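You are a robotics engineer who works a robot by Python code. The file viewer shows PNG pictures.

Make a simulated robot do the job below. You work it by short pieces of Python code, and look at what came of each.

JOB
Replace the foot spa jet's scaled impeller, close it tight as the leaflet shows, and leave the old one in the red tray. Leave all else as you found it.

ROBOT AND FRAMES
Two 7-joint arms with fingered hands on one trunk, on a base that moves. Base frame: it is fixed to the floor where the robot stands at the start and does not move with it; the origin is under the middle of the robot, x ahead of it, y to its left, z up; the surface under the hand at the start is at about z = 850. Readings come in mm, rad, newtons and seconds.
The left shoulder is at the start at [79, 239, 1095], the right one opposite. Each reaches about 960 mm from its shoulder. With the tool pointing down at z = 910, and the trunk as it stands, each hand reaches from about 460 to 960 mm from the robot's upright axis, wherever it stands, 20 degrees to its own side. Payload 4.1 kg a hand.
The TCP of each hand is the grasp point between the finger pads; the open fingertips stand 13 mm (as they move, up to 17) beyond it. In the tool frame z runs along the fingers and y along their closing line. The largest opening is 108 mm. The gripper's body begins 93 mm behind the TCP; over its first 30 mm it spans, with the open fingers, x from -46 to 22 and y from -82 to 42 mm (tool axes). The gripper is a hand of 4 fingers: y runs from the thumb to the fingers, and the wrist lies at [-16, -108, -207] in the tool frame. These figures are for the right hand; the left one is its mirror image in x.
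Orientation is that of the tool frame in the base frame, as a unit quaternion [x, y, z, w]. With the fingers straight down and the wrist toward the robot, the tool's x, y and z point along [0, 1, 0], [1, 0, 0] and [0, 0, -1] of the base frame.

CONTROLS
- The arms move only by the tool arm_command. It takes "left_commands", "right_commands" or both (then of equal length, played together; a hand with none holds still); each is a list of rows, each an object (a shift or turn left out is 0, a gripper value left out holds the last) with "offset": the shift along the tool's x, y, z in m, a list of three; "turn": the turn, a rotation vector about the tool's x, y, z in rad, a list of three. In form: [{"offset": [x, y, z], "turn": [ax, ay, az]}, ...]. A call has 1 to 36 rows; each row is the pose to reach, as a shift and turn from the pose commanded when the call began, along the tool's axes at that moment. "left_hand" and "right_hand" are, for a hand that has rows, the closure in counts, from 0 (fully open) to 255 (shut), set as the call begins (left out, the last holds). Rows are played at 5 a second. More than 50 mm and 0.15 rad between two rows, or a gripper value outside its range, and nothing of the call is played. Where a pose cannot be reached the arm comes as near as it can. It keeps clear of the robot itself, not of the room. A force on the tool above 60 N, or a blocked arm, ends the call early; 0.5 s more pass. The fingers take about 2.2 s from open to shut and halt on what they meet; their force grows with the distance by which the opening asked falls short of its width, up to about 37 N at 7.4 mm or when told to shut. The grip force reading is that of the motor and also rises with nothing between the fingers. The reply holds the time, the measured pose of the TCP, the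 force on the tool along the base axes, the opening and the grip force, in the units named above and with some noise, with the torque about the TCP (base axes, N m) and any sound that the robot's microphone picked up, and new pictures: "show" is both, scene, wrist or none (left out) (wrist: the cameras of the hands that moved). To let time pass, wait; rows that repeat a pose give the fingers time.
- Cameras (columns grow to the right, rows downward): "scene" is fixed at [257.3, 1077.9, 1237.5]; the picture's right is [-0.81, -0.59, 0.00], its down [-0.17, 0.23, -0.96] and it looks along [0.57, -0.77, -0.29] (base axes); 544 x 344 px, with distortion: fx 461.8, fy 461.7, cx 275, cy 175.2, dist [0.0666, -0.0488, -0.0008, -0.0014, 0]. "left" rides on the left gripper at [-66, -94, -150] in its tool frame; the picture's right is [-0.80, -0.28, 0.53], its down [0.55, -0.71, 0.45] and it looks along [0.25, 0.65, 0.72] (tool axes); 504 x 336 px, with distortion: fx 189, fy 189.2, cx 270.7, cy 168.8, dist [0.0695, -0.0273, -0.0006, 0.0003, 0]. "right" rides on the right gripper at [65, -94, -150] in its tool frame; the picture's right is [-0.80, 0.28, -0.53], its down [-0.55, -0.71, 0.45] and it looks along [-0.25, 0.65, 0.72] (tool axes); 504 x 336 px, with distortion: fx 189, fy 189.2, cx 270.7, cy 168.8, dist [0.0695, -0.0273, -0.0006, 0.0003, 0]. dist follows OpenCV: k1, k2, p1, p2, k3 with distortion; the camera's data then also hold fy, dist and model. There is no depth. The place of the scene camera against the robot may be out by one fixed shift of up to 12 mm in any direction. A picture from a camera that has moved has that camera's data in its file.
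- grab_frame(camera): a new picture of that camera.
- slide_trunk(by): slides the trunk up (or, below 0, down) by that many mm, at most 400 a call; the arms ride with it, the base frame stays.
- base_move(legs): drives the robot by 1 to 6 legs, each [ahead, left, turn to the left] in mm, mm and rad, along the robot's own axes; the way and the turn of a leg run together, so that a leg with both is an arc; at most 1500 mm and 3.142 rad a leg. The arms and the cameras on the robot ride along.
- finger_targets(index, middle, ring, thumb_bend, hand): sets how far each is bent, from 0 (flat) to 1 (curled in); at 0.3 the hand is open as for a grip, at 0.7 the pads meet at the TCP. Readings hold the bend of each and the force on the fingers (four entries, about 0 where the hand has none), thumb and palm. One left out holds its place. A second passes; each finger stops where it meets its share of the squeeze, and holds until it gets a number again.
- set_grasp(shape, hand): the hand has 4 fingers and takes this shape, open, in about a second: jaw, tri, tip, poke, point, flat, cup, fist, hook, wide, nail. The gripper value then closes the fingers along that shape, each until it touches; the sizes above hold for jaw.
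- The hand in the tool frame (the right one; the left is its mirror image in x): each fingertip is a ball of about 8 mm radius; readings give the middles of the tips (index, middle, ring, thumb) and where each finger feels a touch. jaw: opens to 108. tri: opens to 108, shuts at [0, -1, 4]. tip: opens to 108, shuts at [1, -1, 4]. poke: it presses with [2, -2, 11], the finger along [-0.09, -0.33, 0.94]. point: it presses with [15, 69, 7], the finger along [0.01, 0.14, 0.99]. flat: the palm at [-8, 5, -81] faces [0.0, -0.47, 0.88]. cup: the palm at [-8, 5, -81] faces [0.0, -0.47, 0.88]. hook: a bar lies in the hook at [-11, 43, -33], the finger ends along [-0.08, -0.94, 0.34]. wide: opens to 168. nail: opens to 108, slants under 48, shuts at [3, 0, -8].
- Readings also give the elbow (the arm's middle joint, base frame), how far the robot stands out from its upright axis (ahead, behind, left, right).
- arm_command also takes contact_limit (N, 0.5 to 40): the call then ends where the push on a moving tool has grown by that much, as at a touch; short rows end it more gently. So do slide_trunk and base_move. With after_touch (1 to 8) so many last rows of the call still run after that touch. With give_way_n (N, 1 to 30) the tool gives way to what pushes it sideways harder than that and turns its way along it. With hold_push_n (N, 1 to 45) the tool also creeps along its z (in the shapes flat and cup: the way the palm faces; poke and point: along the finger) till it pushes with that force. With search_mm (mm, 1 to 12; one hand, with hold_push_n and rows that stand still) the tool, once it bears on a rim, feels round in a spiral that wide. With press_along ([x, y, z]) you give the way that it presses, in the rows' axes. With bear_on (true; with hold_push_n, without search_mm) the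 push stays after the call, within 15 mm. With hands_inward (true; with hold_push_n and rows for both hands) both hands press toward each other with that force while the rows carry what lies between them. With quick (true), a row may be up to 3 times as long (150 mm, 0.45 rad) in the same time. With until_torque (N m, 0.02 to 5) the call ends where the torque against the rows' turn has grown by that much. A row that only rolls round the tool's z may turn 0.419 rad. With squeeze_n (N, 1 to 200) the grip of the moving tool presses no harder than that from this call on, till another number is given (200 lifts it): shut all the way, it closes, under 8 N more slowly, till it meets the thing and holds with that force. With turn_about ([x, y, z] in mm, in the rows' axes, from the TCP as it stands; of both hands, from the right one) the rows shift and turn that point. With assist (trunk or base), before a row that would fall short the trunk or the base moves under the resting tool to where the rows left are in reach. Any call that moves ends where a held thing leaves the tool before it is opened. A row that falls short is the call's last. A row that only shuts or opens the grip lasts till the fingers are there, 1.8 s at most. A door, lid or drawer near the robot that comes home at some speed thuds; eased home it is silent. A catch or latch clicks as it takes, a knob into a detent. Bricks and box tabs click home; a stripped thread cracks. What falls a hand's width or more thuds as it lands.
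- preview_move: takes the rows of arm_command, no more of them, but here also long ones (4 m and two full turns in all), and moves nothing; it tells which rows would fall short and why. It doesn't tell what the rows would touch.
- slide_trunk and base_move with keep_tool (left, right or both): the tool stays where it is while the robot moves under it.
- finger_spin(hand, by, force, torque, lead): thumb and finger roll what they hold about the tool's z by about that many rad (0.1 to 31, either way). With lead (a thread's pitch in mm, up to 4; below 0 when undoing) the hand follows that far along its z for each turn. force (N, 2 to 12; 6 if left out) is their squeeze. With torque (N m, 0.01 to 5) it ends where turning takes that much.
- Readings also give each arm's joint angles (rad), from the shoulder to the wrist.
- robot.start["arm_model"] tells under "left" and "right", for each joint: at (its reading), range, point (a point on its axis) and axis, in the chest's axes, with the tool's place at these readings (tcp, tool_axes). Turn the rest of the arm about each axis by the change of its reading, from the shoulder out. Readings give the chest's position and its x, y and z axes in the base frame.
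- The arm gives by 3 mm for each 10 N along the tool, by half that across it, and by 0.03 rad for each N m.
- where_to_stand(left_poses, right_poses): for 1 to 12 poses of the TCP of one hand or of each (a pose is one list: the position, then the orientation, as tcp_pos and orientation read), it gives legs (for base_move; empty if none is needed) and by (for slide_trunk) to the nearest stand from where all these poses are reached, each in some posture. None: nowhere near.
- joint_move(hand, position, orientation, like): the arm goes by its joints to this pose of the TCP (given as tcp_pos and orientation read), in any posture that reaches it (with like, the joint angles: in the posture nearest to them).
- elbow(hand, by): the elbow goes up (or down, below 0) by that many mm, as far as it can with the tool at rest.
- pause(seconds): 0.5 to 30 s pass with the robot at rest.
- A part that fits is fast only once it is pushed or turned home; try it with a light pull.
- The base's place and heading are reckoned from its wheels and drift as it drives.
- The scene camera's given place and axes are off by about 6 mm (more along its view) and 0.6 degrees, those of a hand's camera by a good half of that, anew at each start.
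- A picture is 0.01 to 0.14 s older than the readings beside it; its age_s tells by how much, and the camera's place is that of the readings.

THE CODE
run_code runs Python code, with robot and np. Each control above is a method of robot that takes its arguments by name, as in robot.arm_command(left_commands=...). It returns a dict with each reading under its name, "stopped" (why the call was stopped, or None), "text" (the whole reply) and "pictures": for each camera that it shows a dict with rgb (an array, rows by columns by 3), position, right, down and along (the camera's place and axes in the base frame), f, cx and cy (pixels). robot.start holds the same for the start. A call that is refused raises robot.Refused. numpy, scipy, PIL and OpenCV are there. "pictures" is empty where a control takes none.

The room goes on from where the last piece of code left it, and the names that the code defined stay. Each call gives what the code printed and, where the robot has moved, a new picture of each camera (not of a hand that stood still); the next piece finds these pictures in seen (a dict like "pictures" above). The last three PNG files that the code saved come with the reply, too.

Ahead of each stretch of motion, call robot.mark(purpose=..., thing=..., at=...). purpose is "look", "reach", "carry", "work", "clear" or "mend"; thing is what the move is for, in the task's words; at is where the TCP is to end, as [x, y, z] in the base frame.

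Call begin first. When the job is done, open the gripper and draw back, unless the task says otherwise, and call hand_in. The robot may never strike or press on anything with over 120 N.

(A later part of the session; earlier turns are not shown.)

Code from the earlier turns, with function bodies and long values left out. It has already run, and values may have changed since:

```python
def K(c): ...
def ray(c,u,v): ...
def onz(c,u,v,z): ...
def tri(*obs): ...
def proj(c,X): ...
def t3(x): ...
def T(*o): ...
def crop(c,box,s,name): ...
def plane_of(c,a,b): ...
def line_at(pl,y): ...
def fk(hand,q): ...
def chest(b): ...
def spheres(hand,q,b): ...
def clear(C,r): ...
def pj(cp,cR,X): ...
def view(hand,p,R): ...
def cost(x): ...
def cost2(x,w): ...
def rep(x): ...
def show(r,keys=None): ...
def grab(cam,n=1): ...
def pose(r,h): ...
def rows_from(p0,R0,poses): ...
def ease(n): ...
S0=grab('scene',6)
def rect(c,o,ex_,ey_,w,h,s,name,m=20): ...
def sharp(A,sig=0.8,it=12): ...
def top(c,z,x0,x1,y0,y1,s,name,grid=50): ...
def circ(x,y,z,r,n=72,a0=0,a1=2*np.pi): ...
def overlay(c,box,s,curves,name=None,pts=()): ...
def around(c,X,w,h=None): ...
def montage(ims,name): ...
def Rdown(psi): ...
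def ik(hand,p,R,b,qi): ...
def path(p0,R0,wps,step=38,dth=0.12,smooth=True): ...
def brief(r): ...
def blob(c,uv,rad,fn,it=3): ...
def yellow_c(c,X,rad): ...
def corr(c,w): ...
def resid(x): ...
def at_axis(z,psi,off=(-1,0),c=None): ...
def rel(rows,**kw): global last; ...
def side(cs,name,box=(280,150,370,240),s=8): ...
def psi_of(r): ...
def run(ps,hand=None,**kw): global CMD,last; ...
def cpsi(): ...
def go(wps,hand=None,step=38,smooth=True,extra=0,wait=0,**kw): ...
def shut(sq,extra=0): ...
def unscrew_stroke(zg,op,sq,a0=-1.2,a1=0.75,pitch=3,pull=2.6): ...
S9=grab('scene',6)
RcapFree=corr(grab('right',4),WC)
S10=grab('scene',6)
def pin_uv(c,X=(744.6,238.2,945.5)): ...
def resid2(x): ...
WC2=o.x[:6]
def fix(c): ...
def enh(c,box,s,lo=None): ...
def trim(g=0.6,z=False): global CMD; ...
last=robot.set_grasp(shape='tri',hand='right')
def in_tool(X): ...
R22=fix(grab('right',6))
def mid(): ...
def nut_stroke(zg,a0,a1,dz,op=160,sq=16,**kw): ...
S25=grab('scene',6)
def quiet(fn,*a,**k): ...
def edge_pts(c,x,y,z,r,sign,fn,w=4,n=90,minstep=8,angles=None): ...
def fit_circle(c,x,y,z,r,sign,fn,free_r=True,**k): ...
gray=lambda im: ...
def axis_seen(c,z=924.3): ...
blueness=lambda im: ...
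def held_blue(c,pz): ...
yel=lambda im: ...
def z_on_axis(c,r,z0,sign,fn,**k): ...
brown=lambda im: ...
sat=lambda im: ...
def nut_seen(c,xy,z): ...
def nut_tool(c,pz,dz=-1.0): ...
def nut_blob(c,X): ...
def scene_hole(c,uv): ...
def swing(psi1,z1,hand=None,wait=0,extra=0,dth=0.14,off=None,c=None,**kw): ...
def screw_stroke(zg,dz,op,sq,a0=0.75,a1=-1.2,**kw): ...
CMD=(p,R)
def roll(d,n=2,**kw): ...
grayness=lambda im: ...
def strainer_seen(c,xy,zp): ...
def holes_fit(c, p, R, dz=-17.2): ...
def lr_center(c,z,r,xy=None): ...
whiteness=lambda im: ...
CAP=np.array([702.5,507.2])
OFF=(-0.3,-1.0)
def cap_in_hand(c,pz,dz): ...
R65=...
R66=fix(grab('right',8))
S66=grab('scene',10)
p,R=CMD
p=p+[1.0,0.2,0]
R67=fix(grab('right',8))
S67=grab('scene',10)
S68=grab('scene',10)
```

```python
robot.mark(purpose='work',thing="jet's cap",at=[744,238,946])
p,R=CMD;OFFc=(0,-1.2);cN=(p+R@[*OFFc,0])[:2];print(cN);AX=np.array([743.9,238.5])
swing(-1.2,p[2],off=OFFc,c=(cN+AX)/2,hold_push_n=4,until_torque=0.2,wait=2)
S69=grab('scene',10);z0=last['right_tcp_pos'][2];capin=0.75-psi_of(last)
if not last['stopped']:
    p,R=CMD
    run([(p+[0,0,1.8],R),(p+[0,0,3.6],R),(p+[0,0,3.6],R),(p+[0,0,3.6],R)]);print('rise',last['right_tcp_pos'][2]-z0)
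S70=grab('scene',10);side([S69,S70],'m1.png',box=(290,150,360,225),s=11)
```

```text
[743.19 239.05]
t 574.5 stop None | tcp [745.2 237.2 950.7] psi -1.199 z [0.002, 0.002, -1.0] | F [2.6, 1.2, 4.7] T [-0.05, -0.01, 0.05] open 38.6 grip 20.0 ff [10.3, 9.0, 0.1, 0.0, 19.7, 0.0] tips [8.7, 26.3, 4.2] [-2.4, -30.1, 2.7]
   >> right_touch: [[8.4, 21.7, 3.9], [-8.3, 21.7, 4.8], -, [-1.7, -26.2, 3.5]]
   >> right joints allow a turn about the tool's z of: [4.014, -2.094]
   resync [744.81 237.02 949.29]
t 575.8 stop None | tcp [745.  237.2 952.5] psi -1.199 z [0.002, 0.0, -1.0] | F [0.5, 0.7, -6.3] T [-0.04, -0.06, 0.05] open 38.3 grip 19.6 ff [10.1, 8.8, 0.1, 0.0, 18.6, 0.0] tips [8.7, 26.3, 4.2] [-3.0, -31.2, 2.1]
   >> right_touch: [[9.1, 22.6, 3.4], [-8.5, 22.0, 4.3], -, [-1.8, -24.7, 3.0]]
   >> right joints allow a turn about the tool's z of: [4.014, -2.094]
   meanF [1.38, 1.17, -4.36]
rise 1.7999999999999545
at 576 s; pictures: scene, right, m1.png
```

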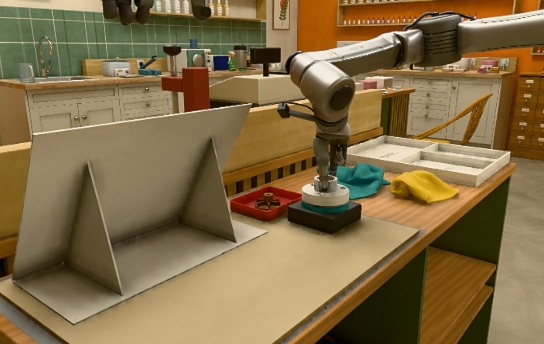

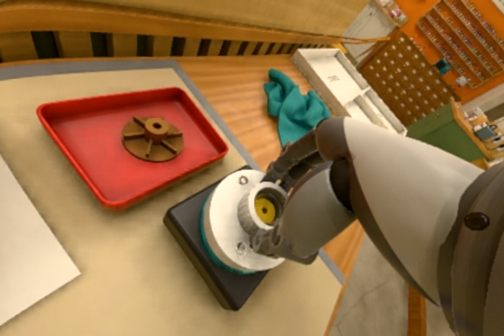

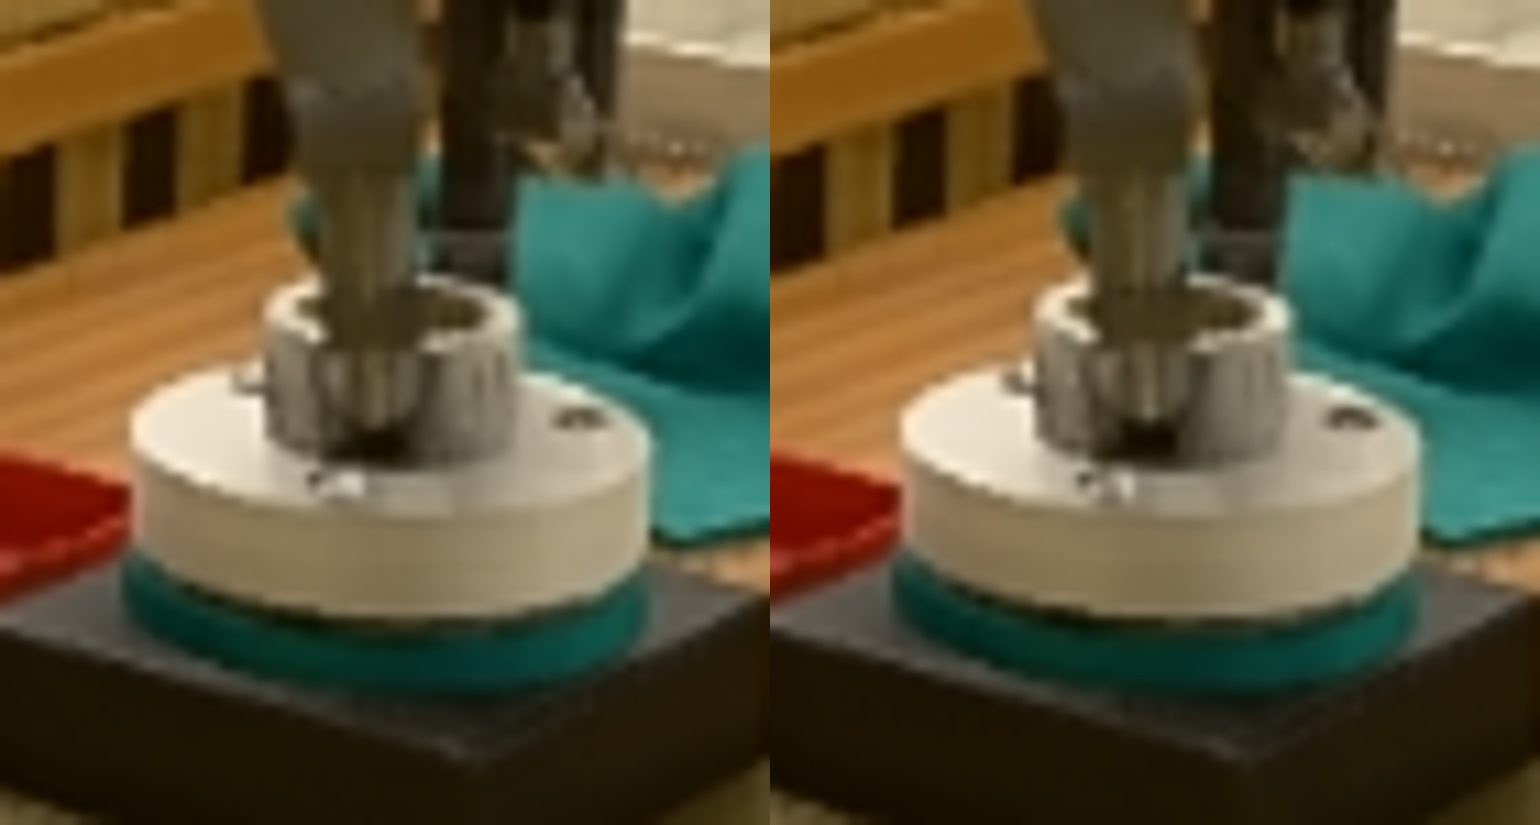

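```python
OFF=(-0.4,-1.2);zc=950.3
for k in range(7):
    quiet(screw_stroke,zc,1.3,102,16,until_torque=0.15,dth=0.14 if capin<9.5 else 0.08);zc=max(945,zc-0.93);capin+=0.75-psi_of(last);print('in',capin)
    if last['stopped'] or last['right_ft_torque'][2]>0.14:break
S71=grab('scene',10);R71=fix(grab('right',8));side([S0,S71],'m1.png',box=(290,160,360,235),s=11)
```

```text
=== err [-0.51  0.59 -0.6 ]
t 587.3 stop None | tcp [745.3 236.6 950.7] psi -1.197 z [-0.006, -0.001, -1.0] | F [1.4, -1.5, 0.2] T [-0.04, -0.01, 0.02] open 39.6 grip 16.3 ff [9.0, 8.2, 0.0, 0.0, 14.4, 0.1] tips [10.1, 26.1, 4.3] [-3.3, -32.0, 2.5]
in 3.8955354461978615
=== err [-0.01 -0.71  2.43]
t 597.2 stop None | tcp [746.3 236.9 948.5] psi -1.203 z [0.0, 0.0, -1.0] | F [6.4, 0.5, -0.6] T [0.0, -0.02, 0.01] open 40.0 grip 16.6 ff [8.1, 8.2, 0.0, 0.0, 14.6, 0.1] tips [10.6, 25.4, 4.6] [-2.7, -30.9, 2.8]
in 5.848216199639982
=== err [ 0.19 -0.31 -0.44]
t 608.3 stop None | tcp [745.1 237.2 947.3] psi -1.194 z [-0.002, 0.002, -1.0] | F [1.5, -0.6, -1.3] T [-0.08, -0.04, 0.02] open 39.9 grip 16.2 ff [9.5, 8.3, 0.0, 0.1, 14.8, 0.1] tips [10.1, 27.1, 3.9] [-2.9, -31.2, 2.5]
in 7.792664966311303
=== err [-0.21  1.79 -0.11]
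t 619.8 stop None | tcp [744.6 236.  946.9] psi -1.203 z [-0.002, 0.002, -1.0] | F [3.2, -1.4, -0.4] T [-0.03, -0.03, 0.06] open 39.7 grip 15.9 ff [9.2, 7.4, 0.0, 0.0, 13.9, 0.1] tips [9.0, 27.3, 4.0] [-3.2, -31.1, 3.3]
in 9.74534758618337
=== err [-0.11 -1.01 -0.48]
t 632.5 stop None | tcp [746.  236.5 947.2] psi -1.194 z [0.0, 0.0, -1.0] | F [5.5, 4.5, 0.0] T [0.08, -0.02, 0.04] open 40.3 grip 15.8 ff [7.5, 7.5, 0.0, 0.0, 16.7, 0.1] tips [10.2, 26.5, 4.1] [-2.8, -31.3, 2.9]
in 11.689794491512316
=== err [0.19 0.09 0.75]
   >> stopped in row 18 (right hand): the torque grew by the amount asked; the commanded pose is now the measured one
t 644.9 stop stopped in row 18 (right hand): the torque grew by the amount asked; the commanded pose is now the measured one | tcp [746.  238.1 946. ] psi -0.503 z [-0.004, -0.0, -1.0] | F [0.9, 1.0, -0.2] T [0.0, -0.05, -0.03] open 40.9 grip 15.8 ff [7.9, 8.7, 0.0, 0.1, 14.4, 0.1] tips [9.9, 26.4, 4.0] [-3.2, -30.8, 3.3]
in 12.942787738220352
at 645 s; pictures: scene, right, m1.png
```

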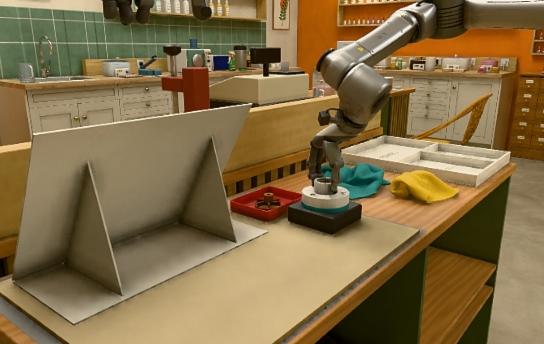

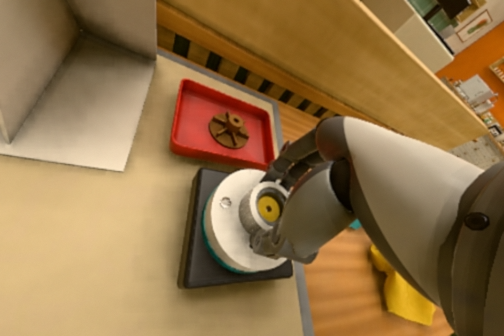

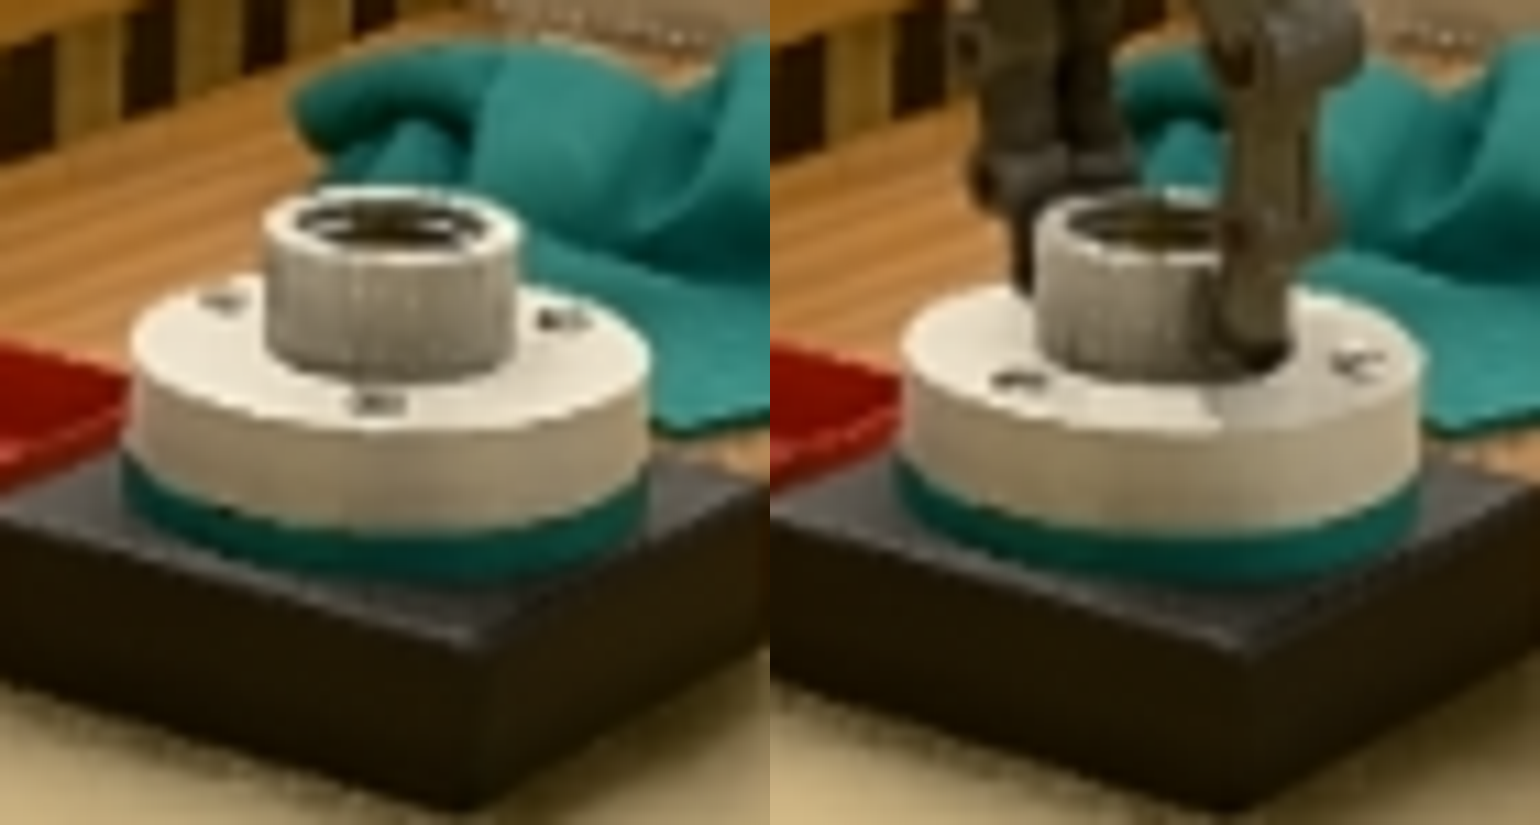

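```python
CMD=pose(last,'right')
for k in range(10):
    quiet(roll,0.045,**(dict(hand=255,squeeze_n=24) if k==0 else {}))
    if last['stopped'] or last['right_ft_torque'][2]>=0.38:break
S72=grab('scene',10);R72=fix(grab('right',8));side([S71,S72],'m1.png',box=(280,160,370,240),s=9)
montage([top(c,891,660,830,155,320,3,None) for c in (R22,R71,R72)],'m2.png')
```

```text
t 645.8 stop None | tcp [745.8 238.1 946.1] psi -0.540 z [0.003, 0.002, -1.0] | F [2.8, 1.6, 0.2] T [-0.03, -0.01, 0.19] open 37.6 grip 23.9 ff [14.4, 12.2, 0.0, 0.1, 22.1, 0.0] tips [9.9, 26.4, 4.0] [-2.3, -29.3, 2.8]
t 646.7 stop None | tcp [745.8 238.  946.1] psi -0.576 z [0.001, 0.003, -1.0] | F [2.1, 1.5, 0.3] T [0.05, -0.03, 0.39] open 37.5 grip 24.5 ff [14.4, 11.4, 0.0, 0.0, 21.7, 0.0] tips [9.9, 26.4, 4.0] [-2.3, -29.3, 2.8]
at 647 s; pictures: scene, right, m1.png, m2.png
```

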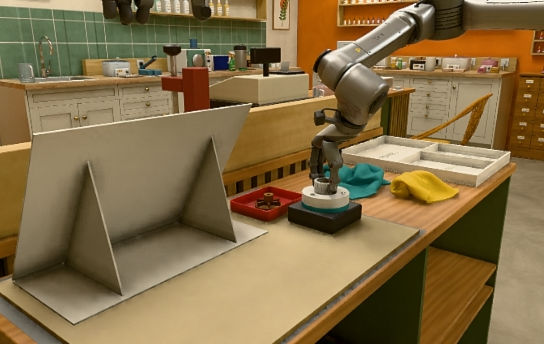

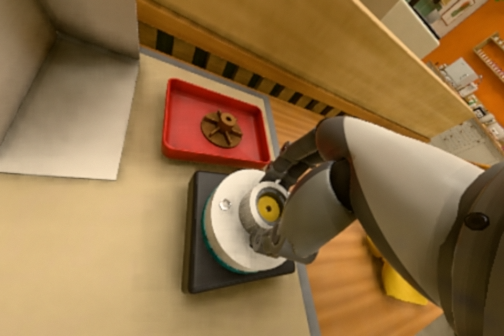

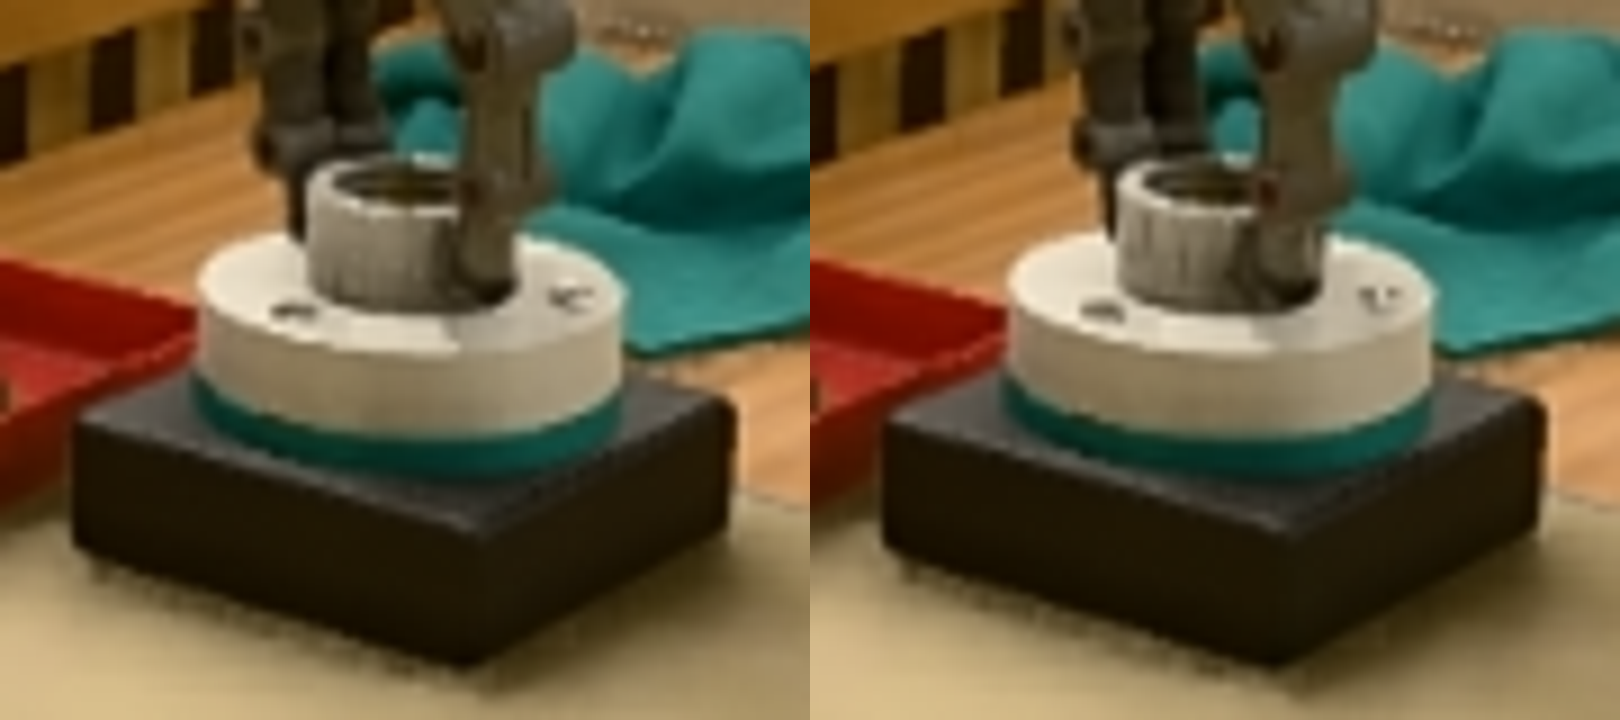

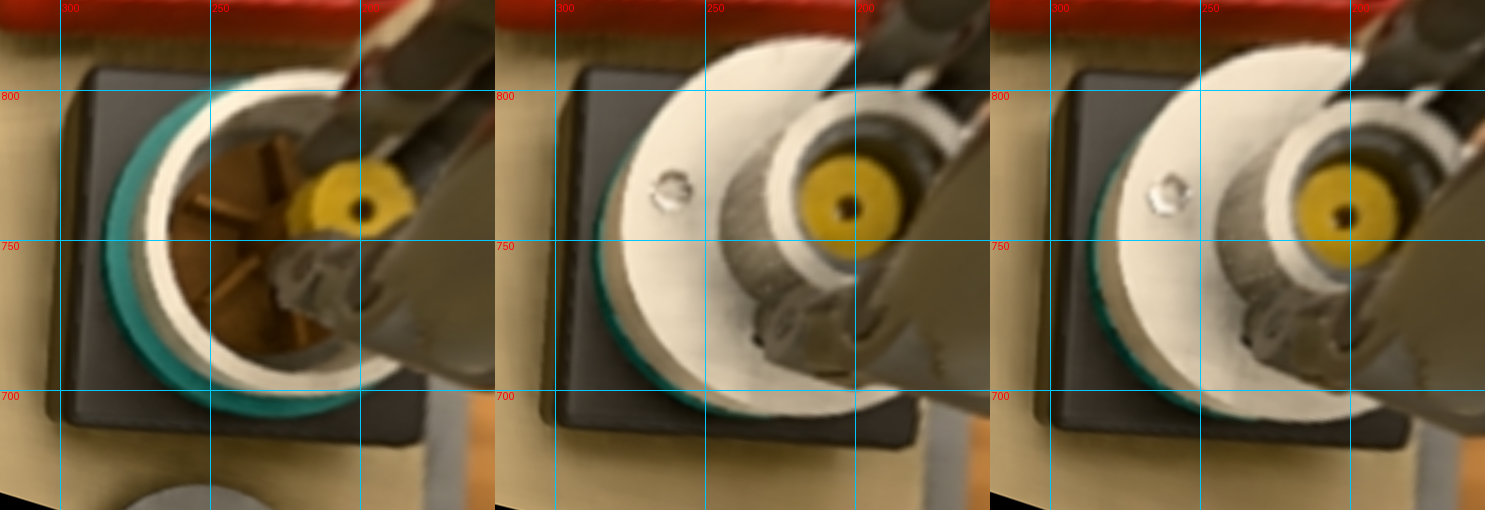

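```python
robot.mark(purpose='clear',thing="jet's cap",at=[640,170,1100])
run([CMD],80)
print(last['right_opening'],last['right_ft_torque'],last['right_finger forces'])
assert last['right_opening']>50 and not last['stopped']
p,R=CMD
go([(p+np.array([0,0,55.]),R),(np.array([640,170,1100.]),Rdown(-0.3))],hand=0)
print(last['text'][:1600])
```

```text
t 648.3 stop None | tcp [745.8 237.9 946.1] psi -0.588 z [0.004, 0.002, -1.0] | F [-0.5, 0.8, 0.2] T [0.03, -0.01, -0.01] open 73.2 grip 0.0 ff [0.0, 0.1, 0.0, 0.1, 0.0, 0.1] tips [9.8, 44.6, 5.4] [-4.7, -44.4, 3.4]
   >> right joints allow a turn about the tool's z of: [4.538, -1.396]
   meanF [0.77, 0.5, 0.47]
73.2 [0.03, -0.01, -0.01] [0.0, 0.1, 0.0, 0.1, 0.0, 0.1]
t 650.4 stop None | tcp [ 639.   167.2 1099.3] psi -0.294 z [0.005, 0.004, -1.0] | F [0.4, -0.3, 0.3] T [0.0, 0.01, 0.01] open 104.9 grip 0.0 ff [0.0, 0.0, 0.0, 0.1, 0.0, 0.1] tips [8.9, 57.1, 5.1] [-7.1, -60.7, 1.7]
   >> right joints allow a turn about the tool's z of: [5.061, -1.222]
time: 650.4
left_tcp_pos: [638.5, 739.2, 1268.7]
left_orientation: [0.741, 0.671, 0.0, 0.002]
left_wrist_force: [0.1, -0.6, -0.9]
left_ft_torque: [0.02, 0.04, -0.02]
left_opening: 107.8
left_grip_force: 0.0
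left_shape: jaw
left_bend: [0.3, 0.3, 0.3, 0.3]
left_finger forces: [0.1, 0.0, 0.1, 0.0, 0.0, 0.0]
left_fingertips: [[-9.4, 60.7, 4.3], [10.4, 62.0, 3.4], [27.1, 62.1, 0.3], [6.9, -61.7, 2.1]]
left_joint angles: [2.168, 2.272, -1.712, 2.22, 1.688, -1.333, 0.412]
left_elbow: [222.9, 835.9, 1336.3]
right_tcp_pos: [639.0, 167.2, 1099.3]
right_orientation: [0.803, 0.596, 0.003, 0.0]
right_wrist_force: [0.4, -0.3, 0.3]
right_ft_torque: [0.0, 0.01, 0.01]
right_opening: 104.9
right_grip_force: 0.0
right_shape: tri
right_bend: [0.32, 0.3, 0.95, 0.31]
right_finger forces: [0.0, 0.0, 0.0, 0.1, 0.0, 0.1]
right_fingertips: [[8.9, 57.1, 5.1], [-8.5, 61.5, 4.7], [-27.2, -7.3, -60.3], [-7.1, -60.7, 1.7]]
right_joint angles: [1.857, 0.71, -1.501, 2.112, -1.911, 1.532, -1.148]
right_elbow: [556.9, -128.9, 1426.3]
right joints allow a turn about the tool's z of: [5.061, -1.222]
trunk travel left (down, up): [-769.0, 171.0]
robot x, y, heading: [155.4, 241.8, -0.117]
stands out: [565.0, 289.0, 675.0, 385.0]
chest position: [163.2, 242.3, 1261.7]
chest axes: [[0.9926, -0.1215, -0.0028], [0.1215, 0.9926, -0.0019], [0.003, 0.0015, 1.0]]
at 650 s; pictures: scene, right
```

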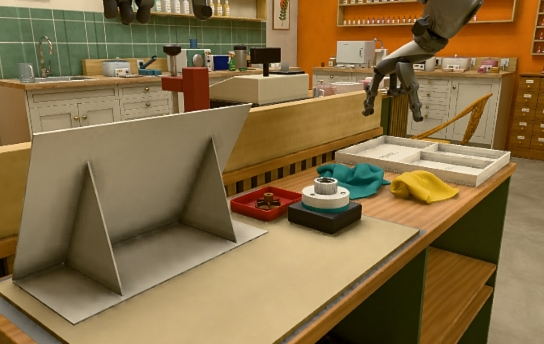

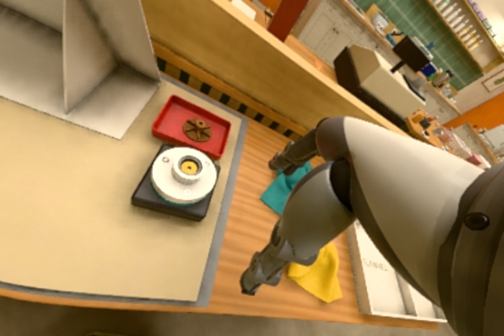

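```python
Snew=grab('scene',10)
side([S0,Snew],'m1.png',box=(280,160,370,240),s=9)
side([S0,Snew],'m2.png',box=(0,90,544,344),s=2)
from PIL import Image
Rn=grab('right',10)
im=np.asarray(Rn['rgb']).astype(np.uint8)
Image.fromarray(im[85:230,120:250]).resize((130*7,145*7),Image.LANCZOS).save('m3.png')
```

```text
at 650 s; pictures: m1.png, m3.png
```

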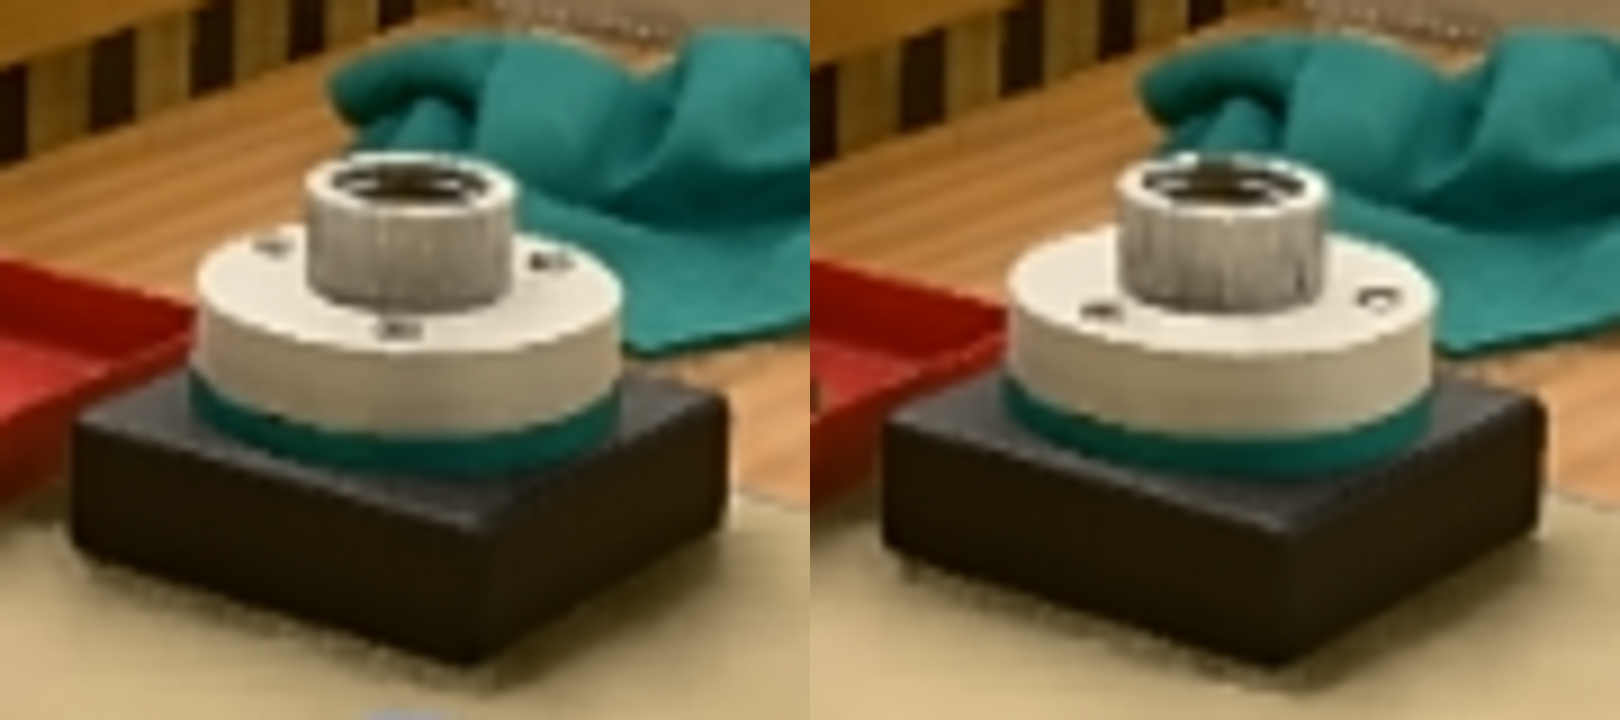

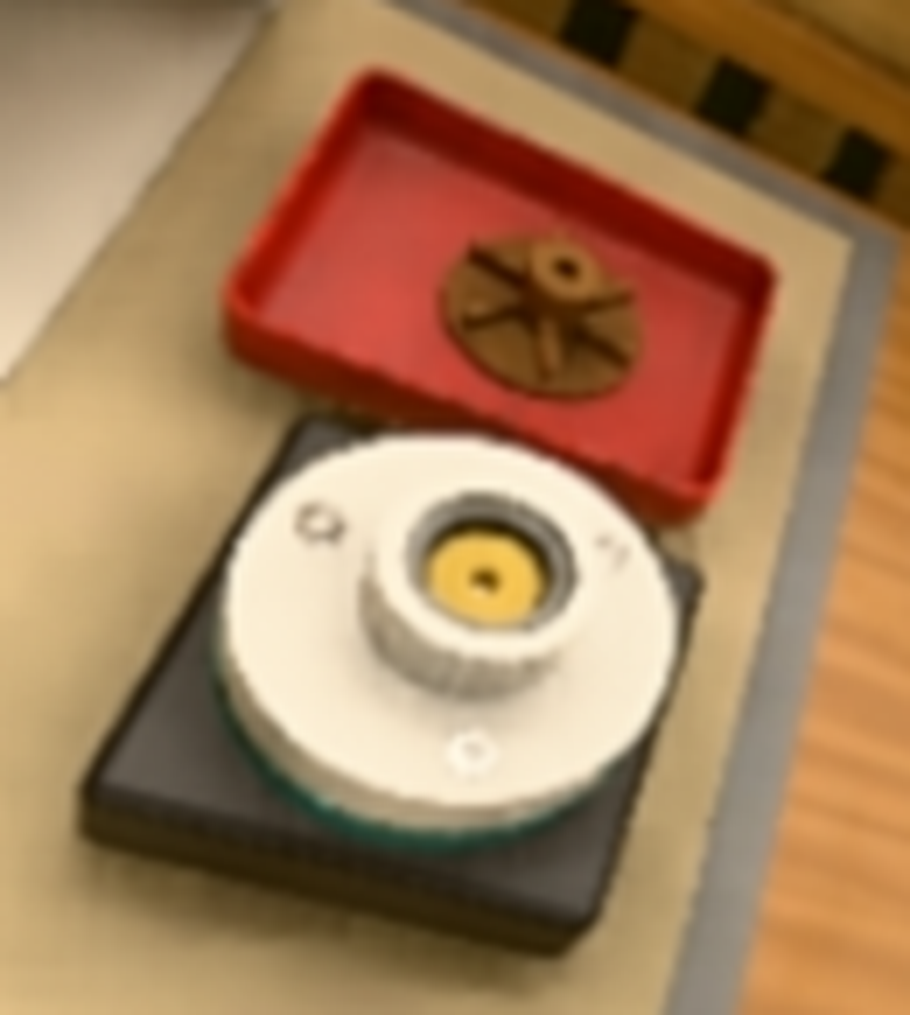

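```python
a=np.asarray(S0['rgb'])[90:];b=np.asarray(Snew['rgb'])[90:]
Image.fromarray(np.vstack([a,b]).astype(np.uint8)).resize((544*2,254*4),Image.LANCZOS).save('m4.png')
```

```text
at 650 s; pictures: m4.png
```

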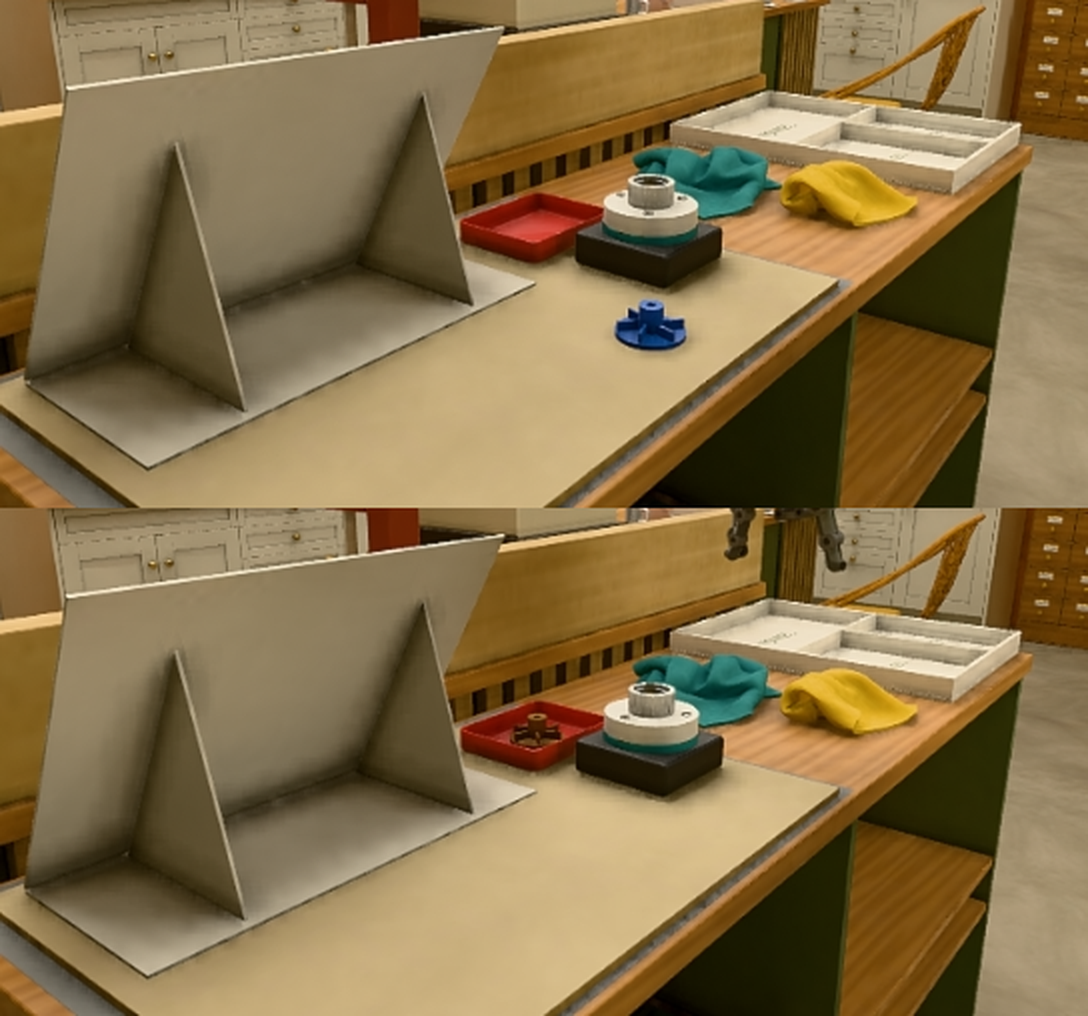

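Request:
hand_in()

```text
Handed in.
```

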